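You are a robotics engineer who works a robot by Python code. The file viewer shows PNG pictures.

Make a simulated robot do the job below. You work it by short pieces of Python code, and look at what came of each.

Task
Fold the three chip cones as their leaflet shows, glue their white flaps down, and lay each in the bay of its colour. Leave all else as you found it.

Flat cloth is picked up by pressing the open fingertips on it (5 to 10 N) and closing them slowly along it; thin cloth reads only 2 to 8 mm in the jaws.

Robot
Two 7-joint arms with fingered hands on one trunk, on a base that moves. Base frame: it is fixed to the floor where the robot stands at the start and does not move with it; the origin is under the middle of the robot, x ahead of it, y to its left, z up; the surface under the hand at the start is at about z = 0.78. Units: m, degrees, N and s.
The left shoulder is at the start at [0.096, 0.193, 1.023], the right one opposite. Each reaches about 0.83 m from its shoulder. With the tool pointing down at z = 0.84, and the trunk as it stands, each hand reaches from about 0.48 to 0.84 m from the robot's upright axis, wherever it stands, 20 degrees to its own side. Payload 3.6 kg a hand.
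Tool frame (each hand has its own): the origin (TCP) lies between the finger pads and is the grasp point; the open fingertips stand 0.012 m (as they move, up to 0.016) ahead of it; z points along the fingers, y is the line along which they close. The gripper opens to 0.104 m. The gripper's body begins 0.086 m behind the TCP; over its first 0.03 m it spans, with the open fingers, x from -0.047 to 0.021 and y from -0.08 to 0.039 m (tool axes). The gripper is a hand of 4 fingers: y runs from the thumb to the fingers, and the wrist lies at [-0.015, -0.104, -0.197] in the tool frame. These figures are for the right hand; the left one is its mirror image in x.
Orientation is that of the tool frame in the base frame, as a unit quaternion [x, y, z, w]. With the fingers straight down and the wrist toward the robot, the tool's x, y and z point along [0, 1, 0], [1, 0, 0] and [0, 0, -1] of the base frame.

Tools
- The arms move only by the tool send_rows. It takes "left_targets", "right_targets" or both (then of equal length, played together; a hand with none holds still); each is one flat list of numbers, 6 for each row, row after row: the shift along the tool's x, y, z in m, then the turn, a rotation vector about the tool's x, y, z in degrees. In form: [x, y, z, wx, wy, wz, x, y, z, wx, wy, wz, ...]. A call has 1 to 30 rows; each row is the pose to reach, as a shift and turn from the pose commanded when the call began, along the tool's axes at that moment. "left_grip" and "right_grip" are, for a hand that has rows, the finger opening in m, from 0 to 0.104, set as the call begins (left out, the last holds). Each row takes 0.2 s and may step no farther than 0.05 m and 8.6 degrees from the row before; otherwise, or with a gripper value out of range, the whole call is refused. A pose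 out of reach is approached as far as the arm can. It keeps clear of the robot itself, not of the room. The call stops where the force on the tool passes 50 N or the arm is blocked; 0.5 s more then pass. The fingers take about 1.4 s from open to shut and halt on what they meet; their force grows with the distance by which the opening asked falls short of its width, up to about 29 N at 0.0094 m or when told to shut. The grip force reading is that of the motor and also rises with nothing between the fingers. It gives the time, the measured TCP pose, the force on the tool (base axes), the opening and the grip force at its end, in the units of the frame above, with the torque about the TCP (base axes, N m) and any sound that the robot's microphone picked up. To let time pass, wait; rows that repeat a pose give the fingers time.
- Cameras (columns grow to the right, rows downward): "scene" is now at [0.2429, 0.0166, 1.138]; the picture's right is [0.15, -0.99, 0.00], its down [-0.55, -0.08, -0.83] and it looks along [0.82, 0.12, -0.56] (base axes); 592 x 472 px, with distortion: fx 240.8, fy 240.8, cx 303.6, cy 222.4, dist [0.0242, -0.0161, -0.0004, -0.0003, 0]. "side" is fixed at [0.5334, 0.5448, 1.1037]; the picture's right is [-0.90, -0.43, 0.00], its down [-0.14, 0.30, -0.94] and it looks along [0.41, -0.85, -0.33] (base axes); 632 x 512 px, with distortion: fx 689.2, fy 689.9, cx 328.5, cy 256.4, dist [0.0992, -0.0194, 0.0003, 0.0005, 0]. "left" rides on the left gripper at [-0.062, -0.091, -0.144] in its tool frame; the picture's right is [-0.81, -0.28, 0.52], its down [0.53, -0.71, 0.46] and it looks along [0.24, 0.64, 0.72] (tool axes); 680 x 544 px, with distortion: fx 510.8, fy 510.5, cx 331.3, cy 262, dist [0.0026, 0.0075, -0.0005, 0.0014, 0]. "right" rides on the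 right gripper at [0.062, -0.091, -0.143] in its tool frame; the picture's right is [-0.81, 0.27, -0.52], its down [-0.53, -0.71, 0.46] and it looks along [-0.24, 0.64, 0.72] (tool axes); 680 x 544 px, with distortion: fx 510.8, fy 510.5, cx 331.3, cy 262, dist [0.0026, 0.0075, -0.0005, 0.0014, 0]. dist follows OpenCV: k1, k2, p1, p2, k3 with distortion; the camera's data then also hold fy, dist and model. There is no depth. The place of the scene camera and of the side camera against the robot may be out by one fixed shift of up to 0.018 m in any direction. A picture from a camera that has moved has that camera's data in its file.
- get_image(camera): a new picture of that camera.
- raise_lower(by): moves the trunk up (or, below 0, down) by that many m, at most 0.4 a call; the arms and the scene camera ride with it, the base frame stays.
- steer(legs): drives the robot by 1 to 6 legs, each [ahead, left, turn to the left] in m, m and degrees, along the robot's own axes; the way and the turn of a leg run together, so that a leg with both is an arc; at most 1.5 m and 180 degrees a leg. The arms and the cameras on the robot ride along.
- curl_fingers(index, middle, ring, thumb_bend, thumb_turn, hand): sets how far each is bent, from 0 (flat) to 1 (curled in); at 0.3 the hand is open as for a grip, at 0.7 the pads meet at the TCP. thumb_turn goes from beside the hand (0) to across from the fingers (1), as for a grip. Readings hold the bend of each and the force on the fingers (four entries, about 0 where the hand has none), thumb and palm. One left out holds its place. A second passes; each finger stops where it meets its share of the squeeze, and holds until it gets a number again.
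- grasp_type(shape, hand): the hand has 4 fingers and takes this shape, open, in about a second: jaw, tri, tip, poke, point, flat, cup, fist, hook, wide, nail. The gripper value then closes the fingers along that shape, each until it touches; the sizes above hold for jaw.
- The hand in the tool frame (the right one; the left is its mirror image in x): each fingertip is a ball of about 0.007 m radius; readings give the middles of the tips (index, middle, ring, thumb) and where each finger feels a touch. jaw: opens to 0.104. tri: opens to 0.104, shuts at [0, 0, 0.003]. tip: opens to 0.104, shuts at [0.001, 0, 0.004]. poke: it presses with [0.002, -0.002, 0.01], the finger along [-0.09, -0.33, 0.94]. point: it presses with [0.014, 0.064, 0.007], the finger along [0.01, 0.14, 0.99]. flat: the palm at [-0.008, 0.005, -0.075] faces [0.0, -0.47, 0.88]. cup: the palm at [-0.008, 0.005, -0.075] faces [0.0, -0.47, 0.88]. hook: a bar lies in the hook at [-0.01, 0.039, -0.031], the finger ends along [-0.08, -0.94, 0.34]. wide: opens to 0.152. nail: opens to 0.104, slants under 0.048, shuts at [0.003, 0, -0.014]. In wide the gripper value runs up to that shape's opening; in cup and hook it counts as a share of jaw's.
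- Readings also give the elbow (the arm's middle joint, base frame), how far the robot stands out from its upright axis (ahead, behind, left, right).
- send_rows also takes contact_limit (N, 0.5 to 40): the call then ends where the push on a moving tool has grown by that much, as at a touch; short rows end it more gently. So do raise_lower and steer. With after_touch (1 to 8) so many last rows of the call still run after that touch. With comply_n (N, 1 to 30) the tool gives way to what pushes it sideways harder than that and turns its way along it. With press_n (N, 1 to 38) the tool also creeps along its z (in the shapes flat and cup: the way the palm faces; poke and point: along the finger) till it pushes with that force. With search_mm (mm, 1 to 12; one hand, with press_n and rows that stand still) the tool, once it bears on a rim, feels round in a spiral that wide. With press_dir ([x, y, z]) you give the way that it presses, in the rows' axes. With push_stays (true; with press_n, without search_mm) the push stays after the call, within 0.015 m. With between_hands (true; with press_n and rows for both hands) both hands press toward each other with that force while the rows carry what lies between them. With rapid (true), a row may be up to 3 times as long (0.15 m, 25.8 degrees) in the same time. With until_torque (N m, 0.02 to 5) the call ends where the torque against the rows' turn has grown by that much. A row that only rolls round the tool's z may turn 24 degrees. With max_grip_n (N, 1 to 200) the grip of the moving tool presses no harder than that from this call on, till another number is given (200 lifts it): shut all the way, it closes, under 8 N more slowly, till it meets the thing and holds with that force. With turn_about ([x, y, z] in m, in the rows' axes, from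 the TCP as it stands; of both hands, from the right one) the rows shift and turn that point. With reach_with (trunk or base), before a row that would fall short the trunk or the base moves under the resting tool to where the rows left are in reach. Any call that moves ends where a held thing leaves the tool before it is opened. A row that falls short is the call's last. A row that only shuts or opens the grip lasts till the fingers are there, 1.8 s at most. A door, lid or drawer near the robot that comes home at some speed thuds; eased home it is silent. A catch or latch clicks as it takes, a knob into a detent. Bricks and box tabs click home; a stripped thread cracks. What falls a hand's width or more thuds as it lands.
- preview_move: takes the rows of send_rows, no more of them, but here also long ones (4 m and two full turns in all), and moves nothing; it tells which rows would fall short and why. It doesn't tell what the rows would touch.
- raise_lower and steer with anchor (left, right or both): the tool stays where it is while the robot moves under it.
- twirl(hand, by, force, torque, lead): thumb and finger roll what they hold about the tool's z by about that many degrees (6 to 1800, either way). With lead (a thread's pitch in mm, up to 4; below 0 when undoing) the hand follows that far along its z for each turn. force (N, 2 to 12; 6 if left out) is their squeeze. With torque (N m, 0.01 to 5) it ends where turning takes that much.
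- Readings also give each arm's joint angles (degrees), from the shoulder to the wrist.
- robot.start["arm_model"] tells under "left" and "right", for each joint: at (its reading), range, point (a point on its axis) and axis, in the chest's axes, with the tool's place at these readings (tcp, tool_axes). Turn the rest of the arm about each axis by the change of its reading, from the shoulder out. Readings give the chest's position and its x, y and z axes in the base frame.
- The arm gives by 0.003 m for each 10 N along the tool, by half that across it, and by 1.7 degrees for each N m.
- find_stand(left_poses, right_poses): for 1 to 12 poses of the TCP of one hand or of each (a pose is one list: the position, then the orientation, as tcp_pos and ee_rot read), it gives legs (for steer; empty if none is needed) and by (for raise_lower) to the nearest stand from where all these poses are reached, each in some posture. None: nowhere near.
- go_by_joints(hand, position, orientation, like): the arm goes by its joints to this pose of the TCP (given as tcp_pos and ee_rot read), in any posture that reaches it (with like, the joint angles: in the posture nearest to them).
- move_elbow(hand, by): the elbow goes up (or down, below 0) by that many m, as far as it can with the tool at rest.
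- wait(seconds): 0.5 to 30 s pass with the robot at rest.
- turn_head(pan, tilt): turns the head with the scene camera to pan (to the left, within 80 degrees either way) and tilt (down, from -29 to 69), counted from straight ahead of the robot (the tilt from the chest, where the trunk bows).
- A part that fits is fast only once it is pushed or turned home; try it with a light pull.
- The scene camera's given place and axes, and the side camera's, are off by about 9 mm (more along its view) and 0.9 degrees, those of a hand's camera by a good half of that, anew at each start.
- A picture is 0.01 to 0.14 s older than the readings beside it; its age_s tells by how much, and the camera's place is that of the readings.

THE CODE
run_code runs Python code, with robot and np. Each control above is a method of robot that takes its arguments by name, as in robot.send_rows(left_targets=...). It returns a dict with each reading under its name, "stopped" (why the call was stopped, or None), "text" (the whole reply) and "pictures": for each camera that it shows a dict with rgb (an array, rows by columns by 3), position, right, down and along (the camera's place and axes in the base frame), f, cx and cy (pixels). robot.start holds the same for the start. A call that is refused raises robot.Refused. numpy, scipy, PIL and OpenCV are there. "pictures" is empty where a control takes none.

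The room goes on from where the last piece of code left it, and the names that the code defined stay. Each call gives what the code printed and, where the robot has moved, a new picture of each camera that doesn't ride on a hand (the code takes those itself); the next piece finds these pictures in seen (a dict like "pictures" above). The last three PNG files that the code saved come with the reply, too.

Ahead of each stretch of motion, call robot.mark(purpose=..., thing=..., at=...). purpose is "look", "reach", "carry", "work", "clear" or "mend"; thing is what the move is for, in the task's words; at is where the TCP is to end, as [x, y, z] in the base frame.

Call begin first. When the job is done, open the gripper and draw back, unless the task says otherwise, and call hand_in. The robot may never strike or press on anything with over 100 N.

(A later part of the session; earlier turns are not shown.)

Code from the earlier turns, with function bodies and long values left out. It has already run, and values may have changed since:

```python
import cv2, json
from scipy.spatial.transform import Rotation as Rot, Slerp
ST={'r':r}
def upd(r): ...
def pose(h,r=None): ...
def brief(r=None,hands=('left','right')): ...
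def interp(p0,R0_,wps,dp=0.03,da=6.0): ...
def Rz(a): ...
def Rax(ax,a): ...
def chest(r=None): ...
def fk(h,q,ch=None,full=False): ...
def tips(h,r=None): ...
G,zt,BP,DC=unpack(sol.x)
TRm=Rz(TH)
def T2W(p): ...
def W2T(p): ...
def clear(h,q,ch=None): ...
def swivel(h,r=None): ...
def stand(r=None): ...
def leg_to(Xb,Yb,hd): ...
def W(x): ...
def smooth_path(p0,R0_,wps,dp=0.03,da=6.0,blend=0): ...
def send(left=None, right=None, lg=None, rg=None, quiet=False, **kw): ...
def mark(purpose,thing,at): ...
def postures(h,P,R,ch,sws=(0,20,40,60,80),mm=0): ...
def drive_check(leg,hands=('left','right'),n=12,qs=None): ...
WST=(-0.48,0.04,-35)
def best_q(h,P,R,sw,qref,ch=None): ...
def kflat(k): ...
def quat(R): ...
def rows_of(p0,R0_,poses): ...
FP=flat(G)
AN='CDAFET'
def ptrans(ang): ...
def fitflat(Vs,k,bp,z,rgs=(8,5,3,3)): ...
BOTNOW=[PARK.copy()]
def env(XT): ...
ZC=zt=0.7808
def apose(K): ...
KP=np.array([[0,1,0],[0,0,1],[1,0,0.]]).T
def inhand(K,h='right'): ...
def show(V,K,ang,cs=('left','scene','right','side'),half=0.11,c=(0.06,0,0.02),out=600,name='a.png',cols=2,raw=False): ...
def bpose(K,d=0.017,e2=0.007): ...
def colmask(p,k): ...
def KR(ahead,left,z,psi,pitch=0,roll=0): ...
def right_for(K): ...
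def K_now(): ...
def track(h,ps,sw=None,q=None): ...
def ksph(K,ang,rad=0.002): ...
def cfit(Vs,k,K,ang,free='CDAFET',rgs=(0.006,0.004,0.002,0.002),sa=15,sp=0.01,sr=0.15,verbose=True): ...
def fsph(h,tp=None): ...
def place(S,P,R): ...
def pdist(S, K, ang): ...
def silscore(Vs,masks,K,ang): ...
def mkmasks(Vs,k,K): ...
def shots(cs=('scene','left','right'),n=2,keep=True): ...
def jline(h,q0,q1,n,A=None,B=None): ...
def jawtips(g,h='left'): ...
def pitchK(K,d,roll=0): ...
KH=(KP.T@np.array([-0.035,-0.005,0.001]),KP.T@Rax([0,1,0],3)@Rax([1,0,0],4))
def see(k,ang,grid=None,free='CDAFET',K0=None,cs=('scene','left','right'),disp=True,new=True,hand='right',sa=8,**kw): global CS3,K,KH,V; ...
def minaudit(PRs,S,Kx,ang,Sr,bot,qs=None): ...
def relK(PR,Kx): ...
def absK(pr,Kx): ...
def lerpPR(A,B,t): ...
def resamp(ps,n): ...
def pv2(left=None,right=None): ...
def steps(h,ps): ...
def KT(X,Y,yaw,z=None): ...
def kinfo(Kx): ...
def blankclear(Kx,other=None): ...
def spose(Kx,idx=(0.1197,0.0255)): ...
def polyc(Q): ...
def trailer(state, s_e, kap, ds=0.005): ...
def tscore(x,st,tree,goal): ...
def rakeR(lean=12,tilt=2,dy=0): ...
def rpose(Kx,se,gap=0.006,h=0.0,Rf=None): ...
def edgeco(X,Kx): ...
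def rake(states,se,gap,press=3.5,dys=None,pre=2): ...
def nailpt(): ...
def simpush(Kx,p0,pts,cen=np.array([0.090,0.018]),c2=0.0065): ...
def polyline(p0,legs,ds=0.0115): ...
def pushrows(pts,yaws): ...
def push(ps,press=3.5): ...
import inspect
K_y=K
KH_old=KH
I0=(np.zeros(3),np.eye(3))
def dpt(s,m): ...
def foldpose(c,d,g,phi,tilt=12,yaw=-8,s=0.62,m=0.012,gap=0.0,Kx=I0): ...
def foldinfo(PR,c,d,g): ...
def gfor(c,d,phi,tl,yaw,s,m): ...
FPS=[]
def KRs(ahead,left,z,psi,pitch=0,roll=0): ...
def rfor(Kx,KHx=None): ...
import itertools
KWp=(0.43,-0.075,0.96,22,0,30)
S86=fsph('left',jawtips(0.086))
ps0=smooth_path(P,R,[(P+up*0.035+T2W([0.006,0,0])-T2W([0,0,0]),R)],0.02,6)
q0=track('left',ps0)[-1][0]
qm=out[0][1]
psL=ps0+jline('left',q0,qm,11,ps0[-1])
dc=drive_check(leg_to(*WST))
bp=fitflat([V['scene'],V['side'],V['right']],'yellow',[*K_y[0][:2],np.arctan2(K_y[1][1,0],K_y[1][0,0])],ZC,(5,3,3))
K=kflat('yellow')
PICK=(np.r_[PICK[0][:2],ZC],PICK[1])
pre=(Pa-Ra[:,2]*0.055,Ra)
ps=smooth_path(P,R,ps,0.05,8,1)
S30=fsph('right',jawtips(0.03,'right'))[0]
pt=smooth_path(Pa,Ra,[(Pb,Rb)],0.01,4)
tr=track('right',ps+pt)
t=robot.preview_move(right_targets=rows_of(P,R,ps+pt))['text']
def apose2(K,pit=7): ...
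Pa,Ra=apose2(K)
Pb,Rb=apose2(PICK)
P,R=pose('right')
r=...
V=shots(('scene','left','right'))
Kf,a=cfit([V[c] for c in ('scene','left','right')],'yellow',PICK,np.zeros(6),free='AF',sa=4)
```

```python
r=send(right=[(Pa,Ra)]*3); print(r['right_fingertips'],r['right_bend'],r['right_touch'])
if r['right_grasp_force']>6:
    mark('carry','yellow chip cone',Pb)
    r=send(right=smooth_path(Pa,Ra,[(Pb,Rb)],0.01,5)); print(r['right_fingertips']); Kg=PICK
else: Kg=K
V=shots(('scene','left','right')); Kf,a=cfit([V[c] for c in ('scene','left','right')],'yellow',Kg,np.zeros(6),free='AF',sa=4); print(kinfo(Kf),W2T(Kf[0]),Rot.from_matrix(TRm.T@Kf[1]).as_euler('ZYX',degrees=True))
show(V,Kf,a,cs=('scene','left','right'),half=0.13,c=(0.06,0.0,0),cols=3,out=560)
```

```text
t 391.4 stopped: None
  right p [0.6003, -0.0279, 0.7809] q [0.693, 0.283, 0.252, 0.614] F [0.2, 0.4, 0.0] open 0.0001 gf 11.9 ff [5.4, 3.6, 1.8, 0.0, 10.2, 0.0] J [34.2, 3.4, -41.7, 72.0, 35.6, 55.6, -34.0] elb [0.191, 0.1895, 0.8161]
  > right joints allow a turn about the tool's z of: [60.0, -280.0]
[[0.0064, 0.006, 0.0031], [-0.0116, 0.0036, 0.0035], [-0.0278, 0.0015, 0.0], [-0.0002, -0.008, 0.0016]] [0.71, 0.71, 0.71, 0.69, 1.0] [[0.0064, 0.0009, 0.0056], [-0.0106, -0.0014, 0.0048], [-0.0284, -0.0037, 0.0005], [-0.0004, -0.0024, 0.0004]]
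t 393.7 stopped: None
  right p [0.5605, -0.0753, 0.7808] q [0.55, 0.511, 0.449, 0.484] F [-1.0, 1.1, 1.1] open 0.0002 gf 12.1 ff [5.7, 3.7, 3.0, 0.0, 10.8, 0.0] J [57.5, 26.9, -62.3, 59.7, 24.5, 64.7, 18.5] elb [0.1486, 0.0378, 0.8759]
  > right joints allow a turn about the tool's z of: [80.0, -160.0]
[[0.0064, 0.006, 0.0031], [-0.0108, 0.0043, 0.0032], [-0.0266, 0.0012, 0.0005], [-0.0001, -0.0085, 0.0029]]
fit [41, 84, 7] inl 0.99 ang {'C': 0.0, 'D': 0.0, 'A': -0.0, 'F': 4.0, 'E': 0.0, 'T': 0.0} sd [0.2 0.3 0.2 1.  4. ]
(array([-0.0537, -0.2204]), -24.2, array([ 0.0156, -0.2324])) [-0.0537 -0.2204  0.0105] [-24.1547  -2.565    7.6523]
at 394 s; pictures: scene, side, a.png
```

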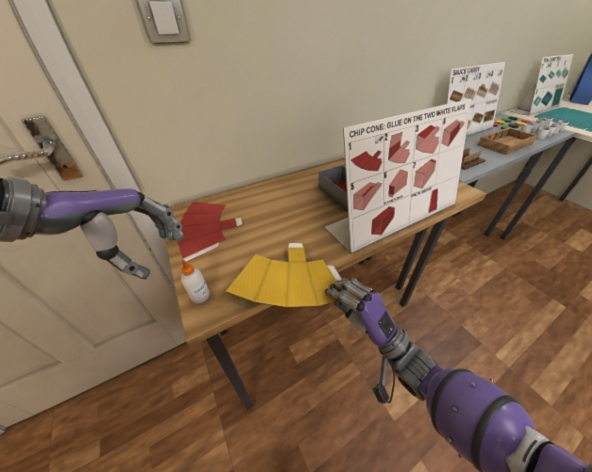

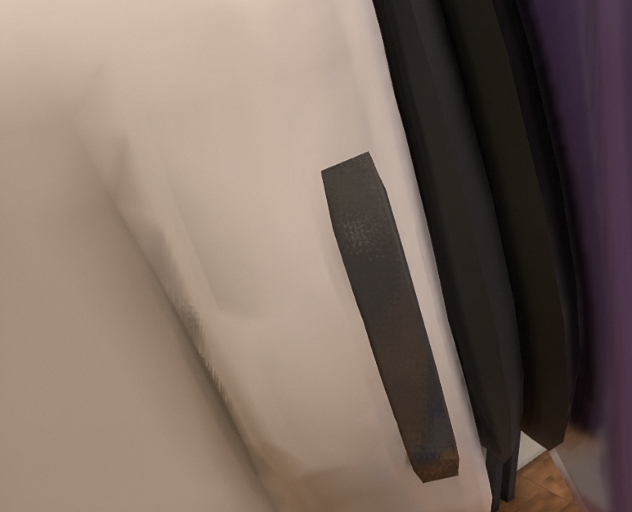

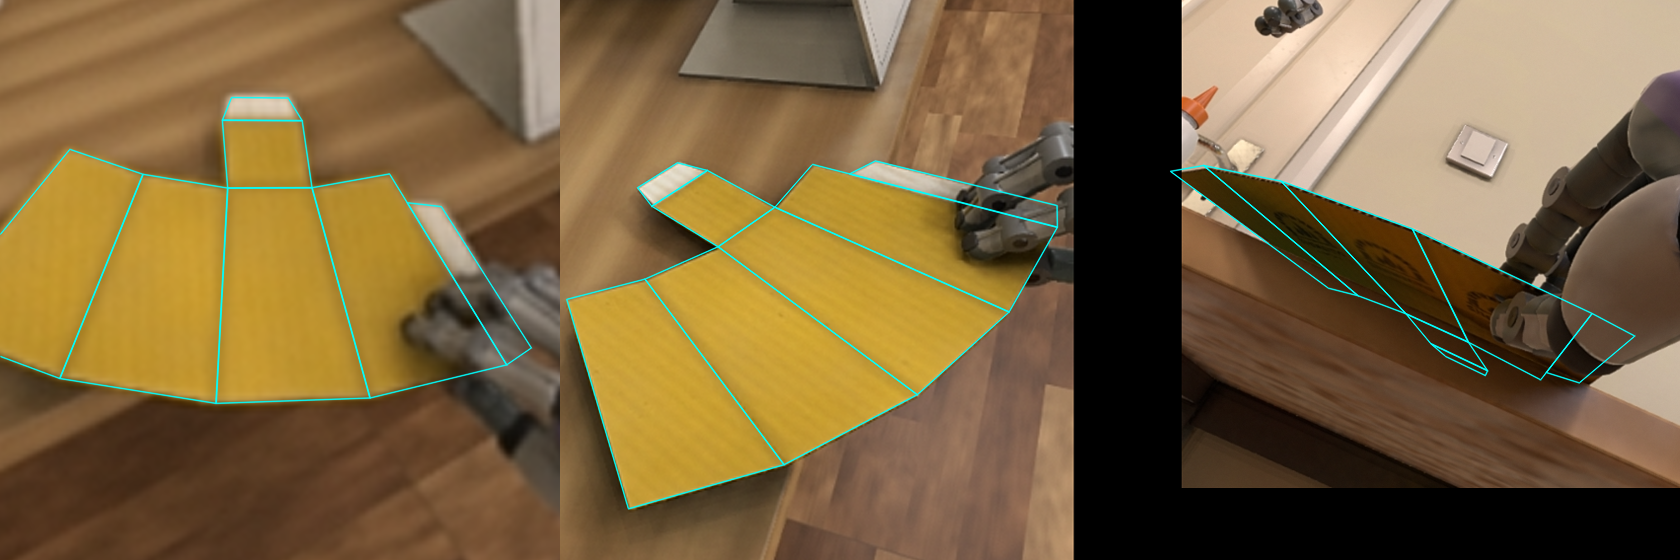

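```python
P,R=pose('right'); KHa=(R.T@(Kf[0]-P),R.T@Kf[1])
Kt=KT(-0.0500,-0.2215,-24.5); Kt=(np.r_[Kt[0][:2],ZC+0.0005],Kt[1]); Pl,Rl=rfor(Kt,KHa); print(kinfo(Kt),W2T(Pl)-W2T(P))
Kq=(np.r_[Kt[0][:2],ZC],Kt[1]); Pb,Rb=bpose(Kq,0.035,0.006); pre=(Pb-Kq[1][:,0]*0.008,Rb)
ps=interp(Pl,Rl,[pre],0.012,6)
print([round(float(min(v.min() for v in pdist(place(S30,*x),Kq,np.zeros(6)).values())),3) for x in ps+[(Pb,Rb)]],[round(float((env(W2T(place(S30,*x)[:,:3]))['table']-S30[:,3]).min()),4) for x in ps+[(Pb,Rb)]])
mark('carry','yellow chip cone',Pl)
r=send(right=interp(P,R,[(Pl,Rl)],0.005,4),quiet=True)
V=shots(('scene','left','right')); Kf,a=cfit([V[c] for c in ('scene','left','right')],'yellow',Kt,np.zeros(6),free='AF',sa=4); print(kinfo(Kf),W2T(Kf[0]),Rot.from_matrix(TRm.T@Kf[1]).as_euler('ZYX',degrees=True))
if kinfo(Kf)[2][0]>0.015:
    mark('reach','yellow chip cone',Pb)
    r=send(right=[(Pl,Rl)]*3+ps,rg=0.03)
    V=shots(('scene','left','right')); BP['yellow']=fitflat([V['left'],V['scene']],'yellow',[*Kq[0][:2],np.arctan2(Kq[1][1,0],Kq[1][0,0])],ZC,(5,3,3)); K=kflat('yellow'); print(kinfo(K),inhand(K),W2T(tips('right')))
    show(V,K,np.zeros(6),cs=('scene','left','right'),half=0.09,c=(0.03,0.0,0),cols=3,out=560)
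```

```text
(array([-0.05  , -0.2215]), -24.5, array([ 0.0194, -0.2338])) [ 0.0026 -0.0016 -0.0004]
[0.012, 0.013, 0.013, 0.013, 0.013, 0.012, 0.012, 0.012] [0.0334, 0.0312, 0.0289, 0.0259, 0.0218, 0.0175, 0.0131, 0.0059]
fit [40, 87, 0] inl 0.99 ang {'C': 0.0, 'D': 0.0, 'A': -0.7, 'F': 1.2, 'E': 0.0, 'T': 0.0} sd [0.3 0.4 0.2 1.  3. ]
(array([-0.0504, -0.2211]), -24.7, array([ 0.0189, -0.2338])) [-0.0504 -0.2211  0.0048] [-24.7489  -1.2802   1.1539]
t 397.2 stopped: None
  right p [0.6146, -0.0234, 0.7817] q [0.708, 0.29, 0.241, 0.597] F [-0.2, -0.4, -0.2] open 0.0292 gf 0.2 ff [0.0, 0.2, 0.0, 0.0, 0.1, 0.0] J [33.1, 0.9, -39.5, 73.9, 34.9, 50.3, -36.4] elb [0.1978, 0.198, 0.815]
  > right joints allow a turn about the tool's z of: [50.0, -260.0]
fit 122 113 0.41 [-0.0488 -0.2222  0.0018] -25.32042105657945
(array([-0.0488, -0.2222]), -25.3, array([ 0.0204, -0.2355])) (array([0.0257, 0.0078, 0.0009]), array([-0.7, -9.8,  0.4])) [[-0.0129 -0.2238  0.0239]
 [-0.0196 -0.2399  0.0238]
 [-0.0288 -0.2529  0.0242]
 [-0.0236 -0.2255 -0.0207]]
at 397 s; pictures: scene, side, a.png
```

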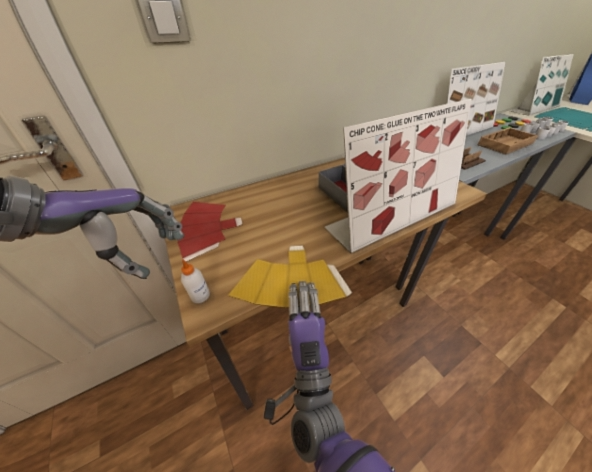

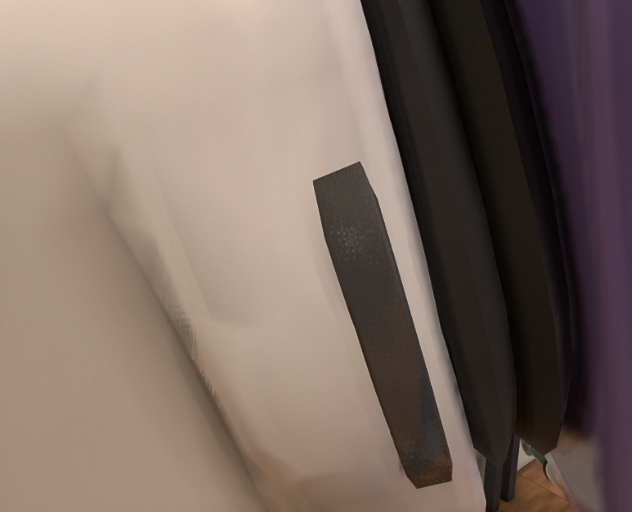

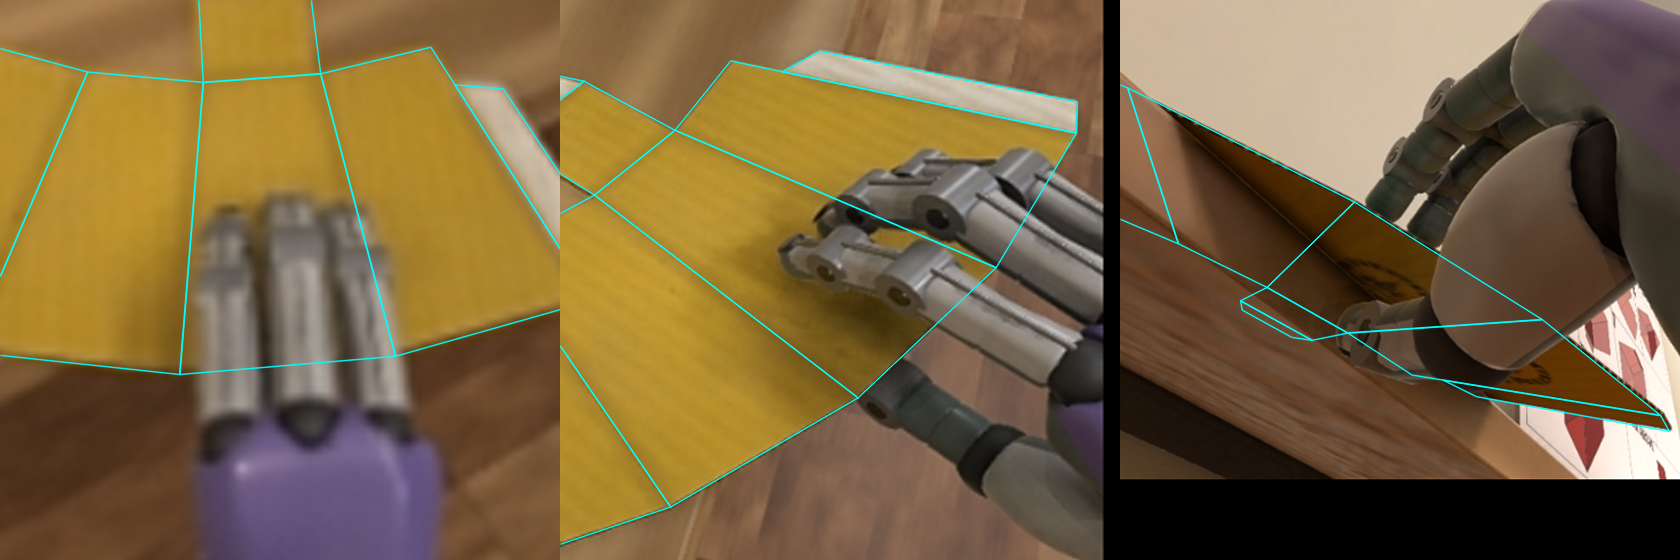

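```python
Pb,Rb=bpose(K,0.035,0.006); P,R=pose('right'); print((env(W2T(place(S30,Pb,Rb)[:,:3]))['table']-S30[:,3]).min())
mark('reach','yellow chip cone',Pb)
r=send(right=interp(P,R,[(Pb,Rb,2)])+[(Pb,Rb)]*6,rg=0.0,max_grip_n=24); print(r['right_fingertips'],r['right_bend'])
a=see('yellow',np.zeros(6),free='CDAF',K0=K,sa=3,half=0.13,c=(0.06,0.02,0)); print(Rot.from_matrix(TRm.T@K[1]).as_euler('ZYX',degrees=True),W2T(K[0]),((tips('right')-K[0])@K[1]).round(4))
```

```text
0.004828115307446586
t 399.2 stopped: None
  right p [0.6189, -0.0308, 0.7846] q [0.703, 0.282, 0.244, 0.606] F [0.4, -0.5, 1.7] open 0.0 gf 24.0 ff [13.5, 5.4, 3.8, 0.0, 20.6, 0.1] J [34.9, 0.1, -39.4, 71.2, 34.6, 52.2, -35.3] elb [0.2071, 0.1938, 0.8152]
  > right joints allow a turn about the tool's z of: [50.0, -290.0]
[[0.0053, 0.0031, 0.0039], [-0.0117, 0.0029, 0.0032], [-0.0286, 0.0018, 0.0005], [-0.0001, -0.008, 0.0023]] [0.71, 0.71, 0.71, 0.69, 1.0]
fit [43, 91, 4] inl 0.98 ang {'C': -0.1, 'D': 1.1, 'A': 2.6, 'F': 0.7, 'E': 0.0, 'T': 0.0} sd [0.6 0.7 0.2 1.4 1.8 1.6 2.2]
in hand (array([0.0347, 0.0043, 0.0014]), array([ 0.4, -9.1,  2.1]))
[-24.6975  -0.6169   2.2691] [-0.0489 -0.2209  0.0036] [[ 0.0391  0.0097  0.0037]
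 [ 0.0382 -0.0073  0.0042]
 [ 0.0352 -0.0242  0.0042]
 [ 0.0357  0.0039 -0.0068]]
at 399 s; pictures: scene, side, a.png
```

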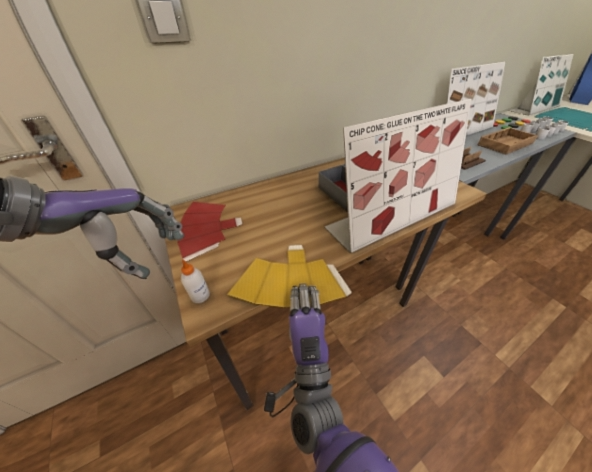

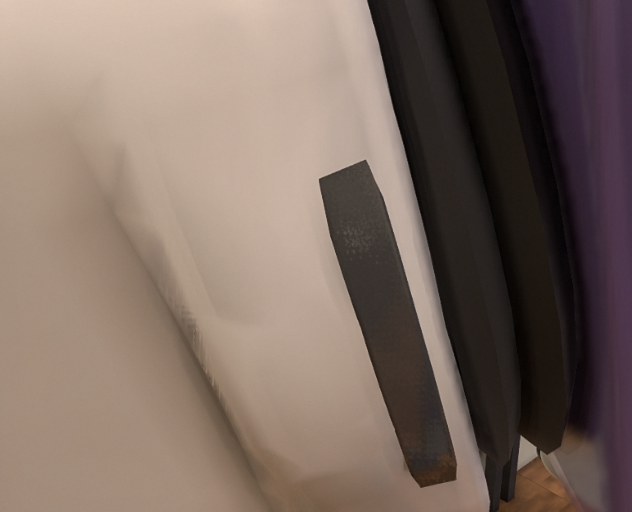

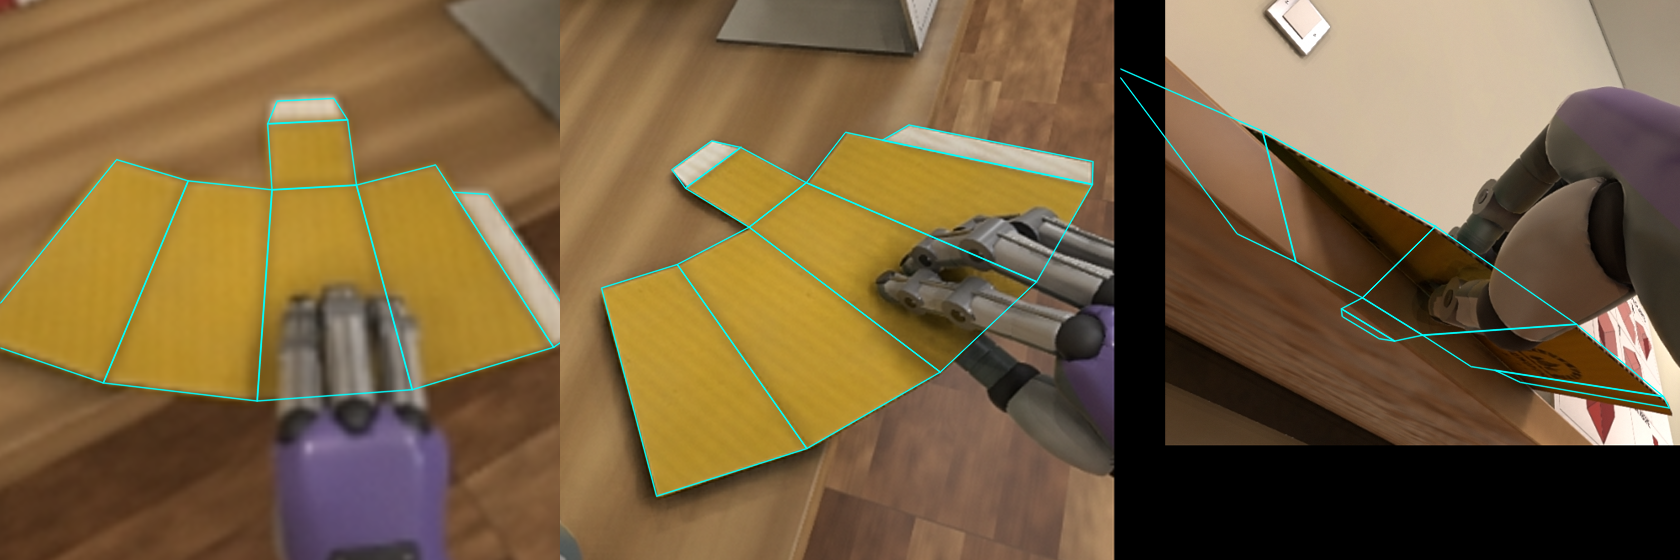

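```python
KW=KR(*KWp); Pw,Rw=right_for(KW); P,R=pose('right'); ql=np.array(ST['r']['left_joint angles'])
PRw=absK((FPS[0][0][0]+np.array((0.01,0.06,-0.012)),FPS[0][0][1]),KW); qw=best_q('left',*PRw,42,np.array([30,33,-8,120,125,-33,-66.])); print(qw.round())
qs=[ql+(qw-ql)*t for t in np.linspace(0,1,21)]; Sr=place(fsph('right')[0],P,R)
print(minaudit([fk('left',q) for q in qs],S86[0],K,np.zeros(6),Sr,BOTNOW[0],qs))
Kl=lerpPR(K,KW,0.5); d0=T2W([-0.015,0,0.02])-T2W([0,0,0])
psR=resamp([(P,R)]+smooth_path(P,R,[(P+d0,R),(right_for(Kl)[0]+T2W([-0.02,0,0.0])-T2W([0,0,0]),right_for(Kl)[1]),(Pw,Rw)],0.01,2,4),13)
print(steps('right',psR)); Sl=place(S86[0],*PRw)
for PR,(q,e) in zip(psR,track('right',psR)):
    Kt=(PR[0]+PR[1]@KH[0],PR[1]@KH[1]); X=ksph(Kt,np.zeros(6)); en=env(W2T(X[:,:3]))
    print(q.round(),{k:round(float(v.min()),3) for k,v in en.items() if k in('table','bottle','leaf')},round(float(min(v.min() for v in pdist(Sl,Kt,np.zeros(6)).values())),3),round(float((env(W2T(place(fsph('right')[0],*PR)[:,:3]))['table']-Sr[:,3]).min()),3))
pv2(right=psR)
```

```text
[ 26.  35.   3. 119. 128. -39. -63.]
{'table': 0.141, 'wall': 0.368, 'leaf': 0.316, 'tray': 0.411, 'bottle': 0.06, 'cone': 0.146, 'right': 0.12}
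(np.float64(0.018), np.float64(2.8))
[ 32.   1. -39.  77.  35.  50. -37.] {'table': 0.013, 'leaf': 0.128, 'bottle': 0.047} 0.132 0.018
[ 30.   3. -38.  82.  36.  47. -37.] {'table': 0.025, 'leaf': 0.129, 'bottle': 0.056} 0.116 0.033
[ 28.   5. -37.  88.  38.  44. -37.] {'table': 0.035, 'leaf': 0.13, 'bottle': 0.068} 0.097 0.05
[ 26.   6. -36.  93.  40.  42. -36.] {'table': 0.045, 'leaf': 0.131, 'bottle': 0.082} 0.076 0.067
[ 24.   8. -35.  98.  42.  39. -36.] {'table': 0.056, 'leaf': 0.133, 'bottle': 0.098} 0.054 0.084
[ 22.  10. -34. 103.  44.  37. -35.] {'table': 0.068, 'leaf': 0.135, 'bottle': 0.116} 0.032 0.101
[ 20.  11. -33. 108.  46.  34. -34.] {'table': 0.08, 'leaf': 0.136, 'bottle': 0.134} 0.012 0.118
[ 18.  11. -31. 112.  48.  32. -34.] {'table': 0.094, 'leaf': 0.137, 'bottle': 0.149} 0.008 0.134
[ 17.  11. -29. 116.  51.  29. -34.] {'table': 0.107, 'leaf': 0.138, 'bottle': 0.162} 0.026 0.149
[ 15.  11. -27. 120.  53.  25. -35.] {'table': 0.12, 'leaf': 0.14, 'bottle': 0.177} 0.047 0.165
[ 14.  10. -25. 123.  56.  21. -35.] {'table': 0.134, 'leaf': 0.141, 'bottle': 0.192} 0.04 0.181
[ 12.   8. -22. 127.  59.  17. -36.] {'table': 0.148, 'leaf': 0.143, 'bottle': 0.208} 0.035 0.197
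[ 11.   6. -19. 130.  62.  12. -38.] {'table': 0.162, 'leaf': 0.145, 'bottle': 0.224} 0.04 0.213
every row is in reach
right fingertips at the last pose, as now bent (base frame): [[0.5, -0.03, 0.967], [0.49, -0.042, 0.959], [0.479, -0.052, 0.951], [0.496, -0.028, 0.955]]
at 399 s; pictures: scene, side
```

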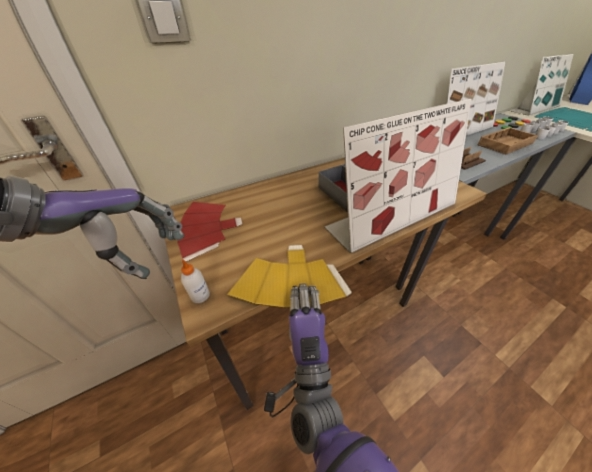

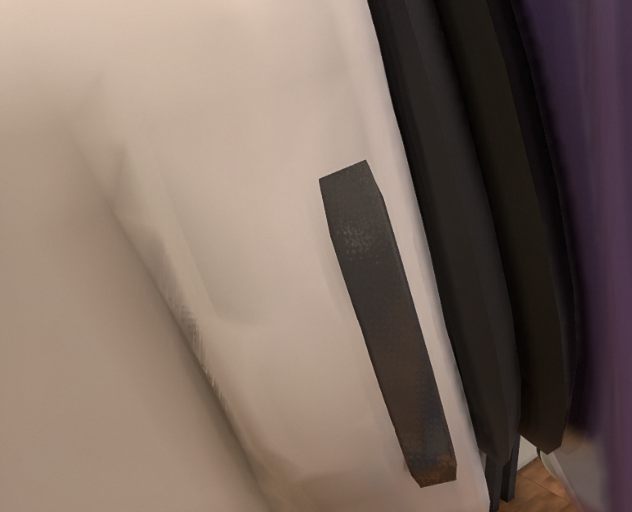

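```python
tv=lambda *x:T2W(x)-T2W([0,0,0])
PRw=absK((FPS[0][0][0]+np.array((0.01,0.065,-0.014)),FPS[0][0][1]),KW); qw=best_q('left',*PRw,42,qw); Sl=place(S86[0],*PRw)
Pm,Rm_=right_for(lerpPR(K,KW,0.55))
psR=resamp([(P,R)]+smooth_path(P,R,[(P+d0,R),(Pm+tv(-0.02,-0.03,0),Rm_),(Pw,Rw)],0.01,2,5),11)
cl=[(min(v.min() for v in pdist(Sl,(x[0]+x[1]@KH[0],x[1]@KH[1]),np.zeros(6)).values()),env(W2T(ksph((x[0]+x[1]@KH[0],x[1]@KH[1]),np.zeros(6))[:,:3]))['leaf'].min()) for x in psR]; print(np.round(cl,3).T,steps('right',psR))
if np.min(cl)>0.022:
    mark('reach','yellow chip cone',PRw[0])
    r=upd(robot.go_by_joints(hand='left',position=W(PRw[0]),orientation=quat(PRw[1]),like=qw.round(1).tolist())); brief(r,('left',))
    mark('carry','yellow chip cone',Pw)
    r=send(left=[PRw]*11,right=psR,lg=0.086); print(r['left_fingertips'],r['right_fingertips'],swivel('left'),swivel('right'))
    a=see('yellow',np.zeros(6),free='CDAF',sa=3,half=0.13,c=(0.06,0.03,0)); print(((tips('right')-K[0])@K[1]).round(4),((tips('left')-K[0])@K[1]).round(4))
```

```text
[[0.131 0.112 0.091 0.069 0.048 0.035 0.036 0.048 0.054 0.044 0.044]
 [0.127 0.126 0.122 0.119 0.115 0.114 0.116 0.121 0.129 0.137 0.145]] (np.float64(0.021), np.float64(3.3))
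t 401.9 stopped: None
  left p [0.648, 0.0793, 0.9821] q [0.812, -0.121, -0.226, 0.525] F [-1.0, -0.3, 0.2] open 0.0568 gf 0.0 ff [0.0, 0.0, 0.1, 0.0, 0.0, 0.0] J [65.1, 76.7, -63.6, 118.7, 44.4, 36.6, 35.0] elb [0.774, 0.5423, 1.0549]
t 405.1 stopped: None
  left p [0.6486, 0.0777, 0.9783] q [0.812, -0.121, -0.224, 0.525] F [0.6, 0.4, 0.4] open 0.0885 gf 0.1 ff [0.1, 0.0, 0.0, 0.1, 0.0, 0.1] J [65.3, 76.4, -63.6, 118.3, 44.0, 36.5, 35.4] elb [0.774, 0.543, 1.0517]
  right p [0.4932, -0.0296, 0.961] q [0.728, 0.2, 0.452, 0.475] F [0.6, -0.9, -0.9] open 0.0 gf 23.8 ff [15.3, 4.1, 2.2, 0.0, 21.6, 0.1] J [11.3, 6.4, -20.2, 129.4, 61.9, 13.8, -37.1] elb [0.1048, 0.2726, 0.8255]
  > left joints allow a turn about the tool's z of: [240.0, -70.0]
  > right joints allow a turn about the tool's z of: [0.0, -180.0]
[[-0.0061, 0.0495, 0.0043], [0.0116, 0.0506, 0.004], [0.0272, 0.0501, -0.0009], [0.0002, -0.0506, 0.0025]] [[0.0061, 0.0032, 0.0041], [-0.0126, 0.0017, 0.0031], [-0.0266, -0.0001, -0.0015], [0.0012, -0.0077, 0.0019]] 96 -2
fit [6, 4, 3] inl 1.0 ang {'C': -0.2, 'D': 0.3, 'A': 1.0, 'F': 0.3, 'E': 0.0, 'T': 0.0} sd [2.9 1.4 3.8 2.4 2.9 3.  3. ]
in hand (array([ 0.0308, -0.0025, -0.0008]), array([-5.5, -8. , -7.5]))
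[[ 0.0347  0.0035  0.0027]
 [ 0.0353 -0.0148 -0.0014]
 [ 0.0318 -0.0289 -0.0046]
 [ 0.0315 -0.0001 -0.0085]] [[ 0.0876  0.1718  0.0073]
 [ 0.1048  0.1748  0.004 ]
 [ 0.1189  0.182  -0.0002]
 [ 0.0691  0.1719 -0.0913]]
at 405 s; pictures: scene, side, a.png
```

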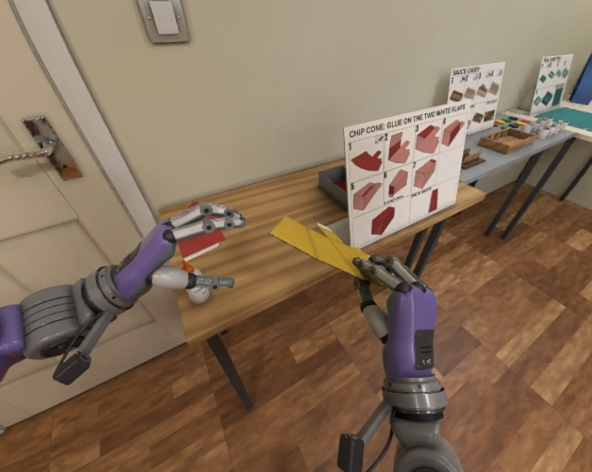

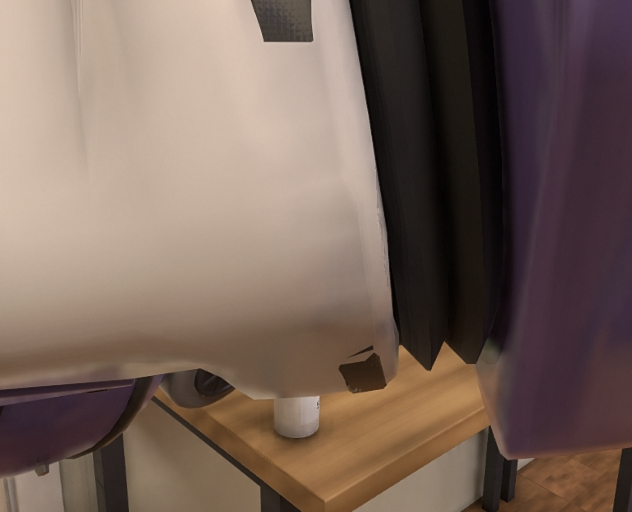

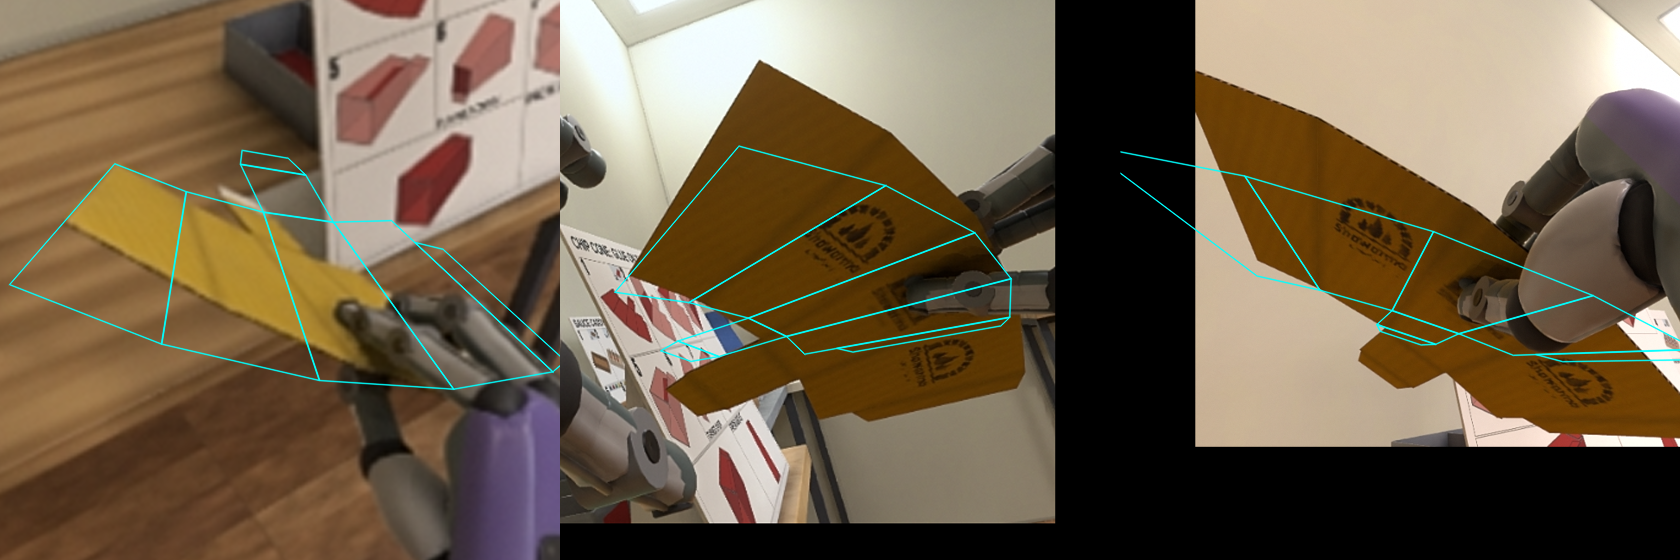

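```python
_cm0=colmask
def colmask(p,k):
    hsv=cv2.cvtColor(cv2.GaussianBlur(p['rgb'].astype(np.uint8),(3,3),0),cv2.COLOR_RGB2HSV).astype(int); h,s,v=hsv[...,0],hsv[...,1],hsv[...,2]
    if k=='yellow': return ((h>=19)&(h<32)&(s>170))|((h>=13)&(h<32)&(s>212))
    return _cm0(p,k)
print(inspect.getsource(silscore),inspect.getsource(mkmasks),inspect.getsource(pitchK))
K0=KW; Vs=[V[c] for c in ('scene','left','right')]; ms=mkmasks(Vs,'yellow',K0); res=[]
for pt in range(-5,36,4):
    for ro in range(-12,25,4): res.append((silscore(Vs,ms,pitchK(K0,pt,ro),np.zeros(6)),pt,ro))
res.sort(); print(res[:3])
a=see('yellow',np.zeros(6),free='CDAF',K0=pitchK(K0,*res[0][1:]),sa=3,half=0.13,c=(0.06,0.03,0),new=False); print(((tips('right')-K[0])@K[1]).round(4),((tips('left')-K[0])@K[1]).round(4),ST['r']['right_touch'])
```

```text
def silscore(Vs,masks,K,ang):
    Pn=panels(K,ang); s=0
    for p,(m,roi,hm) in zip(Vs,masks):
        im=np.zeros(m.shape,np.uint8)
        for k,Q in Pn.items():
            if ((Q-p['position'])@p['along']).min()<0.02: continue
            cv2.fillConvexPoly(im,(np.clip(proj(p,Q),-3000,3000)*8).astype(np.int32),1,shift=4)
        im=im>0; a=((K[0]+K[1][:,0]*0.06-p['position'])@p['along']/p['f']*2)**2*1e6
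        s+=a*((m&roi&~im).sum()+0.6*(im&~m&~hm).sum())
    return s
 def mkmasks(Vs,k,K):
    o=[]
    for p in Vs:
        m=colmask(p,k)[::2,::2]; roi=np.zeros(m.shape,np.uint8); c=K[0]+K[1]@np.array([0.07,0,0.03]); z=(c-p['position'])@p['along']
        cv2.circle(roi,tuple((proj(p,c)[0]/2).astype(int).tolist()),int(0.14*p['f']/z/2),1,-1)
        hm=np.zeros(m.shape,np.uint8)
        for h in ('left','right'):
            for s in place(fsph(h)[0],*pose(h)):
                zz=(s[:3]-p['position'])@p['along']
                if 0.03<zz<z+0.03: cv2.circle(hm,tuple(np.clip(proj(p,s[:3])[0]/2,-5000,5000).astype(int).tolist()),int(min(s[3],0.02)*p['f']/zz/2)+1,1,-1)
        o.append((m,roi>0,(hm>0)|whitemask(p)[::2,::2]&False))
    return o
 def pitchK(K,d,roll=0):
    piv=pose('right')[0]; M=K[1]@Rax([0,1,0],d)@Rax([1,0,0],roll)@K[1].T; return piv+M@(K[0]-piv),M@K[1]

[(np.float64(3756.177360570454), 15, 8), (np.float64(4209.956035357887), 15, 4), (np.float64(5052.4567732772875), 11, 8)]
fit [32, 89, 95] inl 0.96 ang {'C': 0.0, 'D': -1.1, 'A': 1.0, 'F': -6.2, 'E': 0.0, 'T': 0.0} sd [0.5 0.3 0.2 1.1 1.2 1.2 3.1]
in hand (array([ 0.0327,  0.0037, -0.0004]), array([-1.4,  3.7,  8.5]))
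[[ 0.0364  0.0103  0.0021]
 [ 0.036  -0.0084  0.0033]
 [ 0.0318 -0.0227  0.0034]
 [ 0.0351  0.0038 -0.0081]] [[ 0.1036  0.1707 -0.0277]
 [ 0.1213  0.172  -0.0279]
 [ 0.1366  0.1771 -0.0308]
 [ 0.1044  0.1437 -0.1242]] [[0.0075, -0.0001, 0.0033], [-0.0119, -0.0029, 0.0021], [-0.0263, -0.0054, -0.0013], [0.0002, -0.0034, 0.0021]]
at 405 s; pictures: a.png
```

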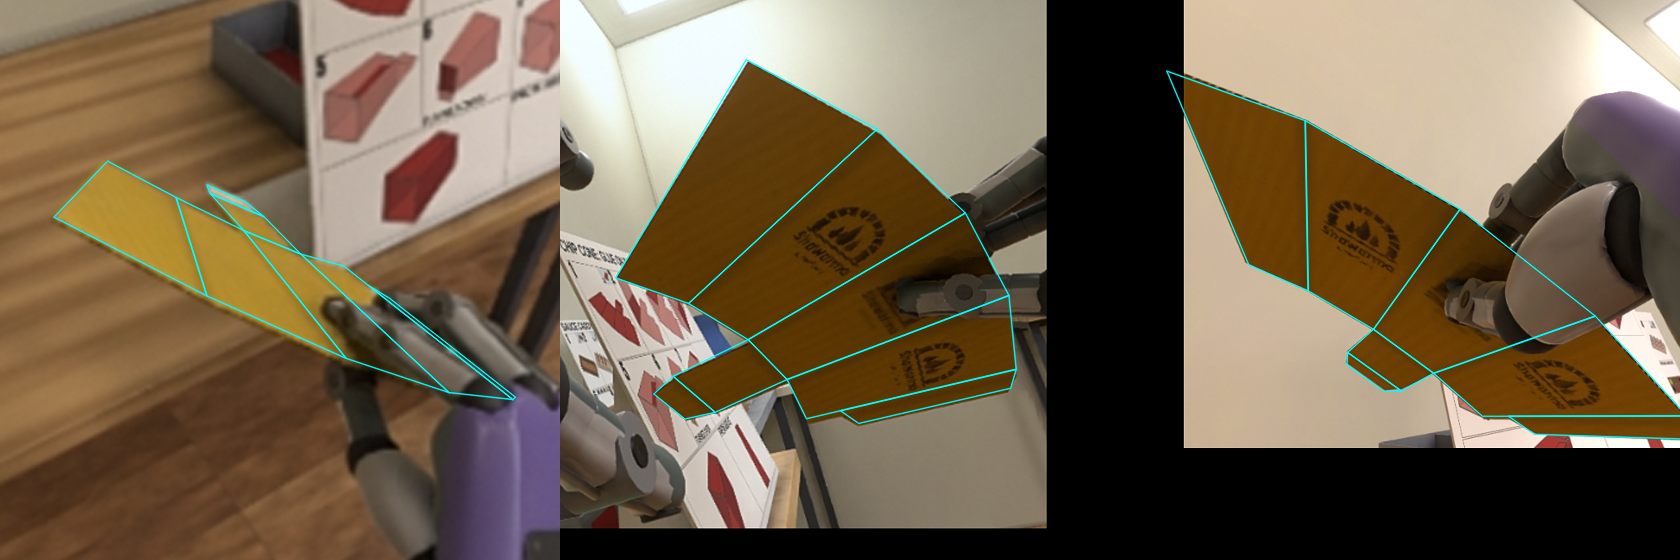

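```python
def KHinfo(KHx): return (-KHx[1].T@KHx[0]).round(4),Rot.from_matrix(KP@KHx[1]).as_euler('ZYX',degrees=True).round(1)
print('green at the end',KHinfo(KH_old),'now',KHinfo(KH))
SRk=place(fsph('right')[0],*relK(pose('right'),K))
for c in range(110,29,-10): print(c,[round(1000*float(min(pdist(SRk,I0,[c,d,0,0,0,0])[k].min() for k in 'CD'))) for d in range(60,171,10)])
for name,Kx in (('now',K),('KW',KW),('roll20',KR(0.43,-0.075,0.96,22,5,22))):
    ps=interp(*pose('left'),[absK(x[0],Kx) for x in FPS],0.03,8); tr=track('left',ps)
    print(name,len(ps),[q.round().astype(int).tolist() for q,e in tr[2::4]],round(max(e for q,e in tr),4),min(min(clear('left',q).values()) for q,e in tr)); pv2(left=ps)
print(postures('left',*PRw,chest(),(30,42,60,80,96)))
```

```text
green at the end (array([ 0.0364,  0.0076, -0.0055]), array([ 2.5, 19.8, -1.5])) now (array([ 0.0327,  0.0037, -0.0004]), array([-1.4,  3.7,  8.5]))
110 [2, 2, 2, 2, 2, -5, -9, -4, -8, -1, -6, -6]
100 [6, 6, 6, 6, 6, 0, -8, -5, -9, 0, -7, -3]
90 [10, 10, 10, 10, 10, 6, -4, -3, -8, 0, -9, -1]
80 [12, 12, 12, 12, 12, 12, 7, -2, -8, -1, -9, 1]
70 [12, 12, 12, 12, 12, 12, 12, 3, -3, -2, -8, 1]
60 [12, 12, 12, 12, 12, 12, 12, 10, 4, -1, -6, 2]
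50 [12, 12, 12, 12, 12, 12, 12, 12, 12, 1, -4, 4]
40 [12, 12, 12, 12, 12, 12, 12, 12, 12, 5, 0, 5]
30 [12, 12, 12, 12, 12, 12, 12, 12, 12, 10, 4, 7]
now 19 [[58, 67, -53, 125, 68, 13, 16], [67, 48, -39, 122, 69, -25, 18], [81, 36, -49, 112, 71, -42, 17], [73, 38, -47, 110, 85, -30, -4], [54, 33, -31, 110, 112, -27, -46]] 0.0002 0.061
every row is in reach
left fingertips at the last pose, as now bent (base frame): [[0.542, -0.072, 1.018], [0.556, -0.081, 1.013], [0.571, -0.087, 1.01], [0.55, -0.021, 0.931]]
KW 19 [[64, 65, -63, 118, 47, 28, 26], [83, 58, -65, 122, 50, 1, 32], [106, 47, -84, 115, 59, -12, 33], [113, 48, -100, 111, 62, 12, 27], [103, 50, -100, 106, 56, 36, 22]] 0.0002 0.047
every row is in reach
left fingertips at the last pose, as now bent (base frame): [[0.531, -0.06, 1.031], [0.545, -0.07, 1.029], [0.56, -0.077, 1.029], [0.552, -0.029, 0.937]]
roll20 19 [[60, 59, -65, 111, 48, 39, 26], [75, 57, -63, 119, 52, 12, 31], [99, 48, -83, 113, 52, -1, 39], [98, 48, -89, 108, 50, 18, 36], [87, 47, -85, 101, 47, 40, 28]] 0.0002 0.035
every row is in reach
left fingertips at the last pose, as now bent (base frame): [[0.542, -0.055, 1.023], [0.555, -0.066, 1.02], [0.57, -0.073, 1.018], [0.547, -0.03, 0.925]]
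[(30, [27, 25, 10, 119, 117, -49, -55], 25), (30, [27, 25, 10, 119, -63, 49, 125], 25), (42, [26, 35, 4, 119, 129, -40, -63], 25), (42, [26, 35, 4, 119, -51, 40, 117], 25), (60, [26, 50, -6, 119, 155, -30, -85], 9), (60, [26, 50, -6, 119, -25, 30, 95], 25), (80, [34, 66, -24, 119, -164, -29, -121], 0), (80, [34, 66, -24, 119, 16, 29, 59], 25), (96, [62, 76, -60, 119, -137, -36, -144], 25), (96, [62, 76, -60, 119, 43, 36, 36], 25)]
at 405 s; pictures: scene, side
```

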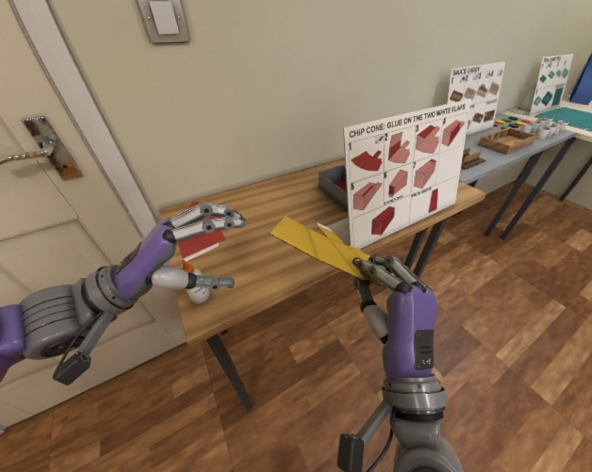

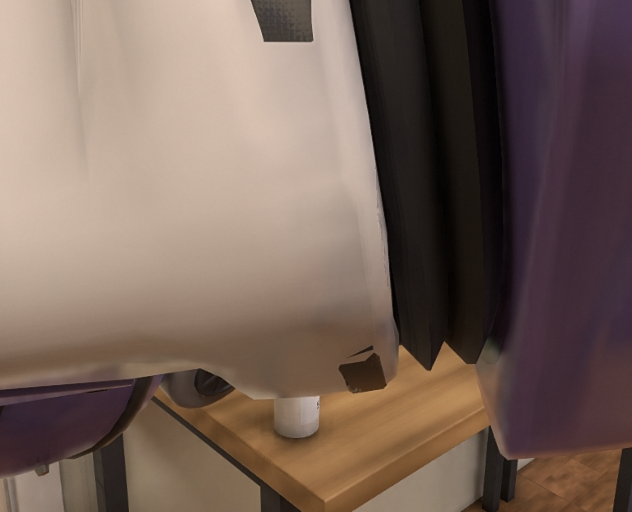

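```python
Kf=K; SWP=[absK(x[0],Kf) for x in FPS[:4]]+[absK(lerpPR(FPS[3][0],FPS[4][0],0.5),Kf)]
pre=absK((FPS[0][0][0]+np.array([0,0.008,-0.010]),FPS[0][0][1]),Kf)
ps=interp(*pose('left'),[pre],0.018,6)+interp(*pre,SWP,0.012,5); print(len(ps),steps('left',ps))
print([round(float(min(v.min() for v in pdist(place(S86[0],*x),Kf,np.zeros(6)).values())),3) for x in ps[:6]])
mark('work','yellow chip cone',ps[-1][0])
r=send(left=ps); print(r['left_touch'],r['right_finger forces'],r['right_fingertips'],swivel('left'))
def fitp(k,ang,grid,free,pts=range(-12,13,4),ros=(0,),K0=None,**kw):
    # coarse search over the pitch and roll in the pinch as well as the crease angles, then the edge fit
    global V
    V=shots(('scene','left','right')); K0=K0 or K_now(); Vs=[V[c] for c in ('scene','left','right')]; ms=mkmasks(Vs,k,K0); res=[]
    for pt in pts:
        for ro in ros:
            Kx=pitchK(K0,pt,ro)
            for vals in itertools.product(*grid.values()):
                an=np.array(ang,float)
                for q,v in zip(grid,vals): an[AN.index(q)]=v
                res.append((silscore(Vs,ms,Kx,an),pt,ro,an))
    res.sort(key=lambda x:x[0]); print('coarse',[(round(x[0]),x[1],x[2],x[3].tolist()) for x in res[:2]])
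    return see(k,res[0][3],free=free,K0=pitchK(K0,*res[0][1:3]),new=False,**kw)
def onD(a,i=0):
    Rk,tk=ptrans(a)['D']; x=((tips('left')[i]-K[0])@K[1]-tk)@Rk; Q=FP['D']; L=np.linalg.norm(Q[2]-Q[3]); t=(Q[2]-Q[3])/L; n=np.array([t[1],-t[0]]); return 's %.2f m %.4f h %.4f'%((x[:2]-Q[3])@t/L,(x[:2]-Q[3])@n,x[2])
a=fitp('yellow',[70,14,0,0,0,0],dict(C=range(55,76,5),D=(5,12,19)),'CDA',ros=(0,4,8),half=0.12,c=(0.06,0.02,0.03)); print(onD(a),onD(a,1))
```

```text
16 (np.float64(0.018), np.float64(4.7))
[0.028, 0.015, 0.01, 0.005, -0.0, -0.007]
t 408.7 stopped: None
  left p [0.5647, -0.0381, 1.0057] q [0.903, -0.086, -0.252, 0.338] F [-0.5, -0.1, 0.8] open 0.0871 gf 0.2 ff [0.4, 0.0, 0.0, 0.0, 0.1, 0.1] J [67.9, 42.8, -37.4, 120.4, 68.5, -32.3, 17.2] elb [0.7468, 0.4073, 0.9489]
  > left joints allow a turn about the tool's z of: [0.0, -140.0]
[[-0.0084, 0.055, 0.0091], None, None, None] [14.6, 5.2, 1.4, 0.1, 21.3, 0.1] [[0.0061, 0.0032, 0.0041], [-0.0096, 0.0018, 0.0031], [-0.0276, -0.0004, -0.0001], [0.0012, -0.0077, 0.0019]] 55
coarse [(1531, 0, 0, [70.0, 12.0, 0.0, 0.0, 0.0, 0.0]), (1898, 0, 0, [70.0, 5.0, 0.0, 0.0, 0.0, 0.0])]
fit [34, 49, 83] inl 0.97 ang {'C': 74.8, 'D': 3.4, 'A': -1.9, 'F': 0.0, 'E': 0.0, 'T': 0.0} sd [0.5 0.3 0.3 1.  1.2 1. ]
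in hand (array([0.0332, 0.0033, 0.0005]), array([-0.8,  3.7,  7.5]))
s 0.68 m 0.0127 h -0.0079 s 0.83 m 0.0083 h -0.0107
at 409 s; pictures: scene, side, a.png
```

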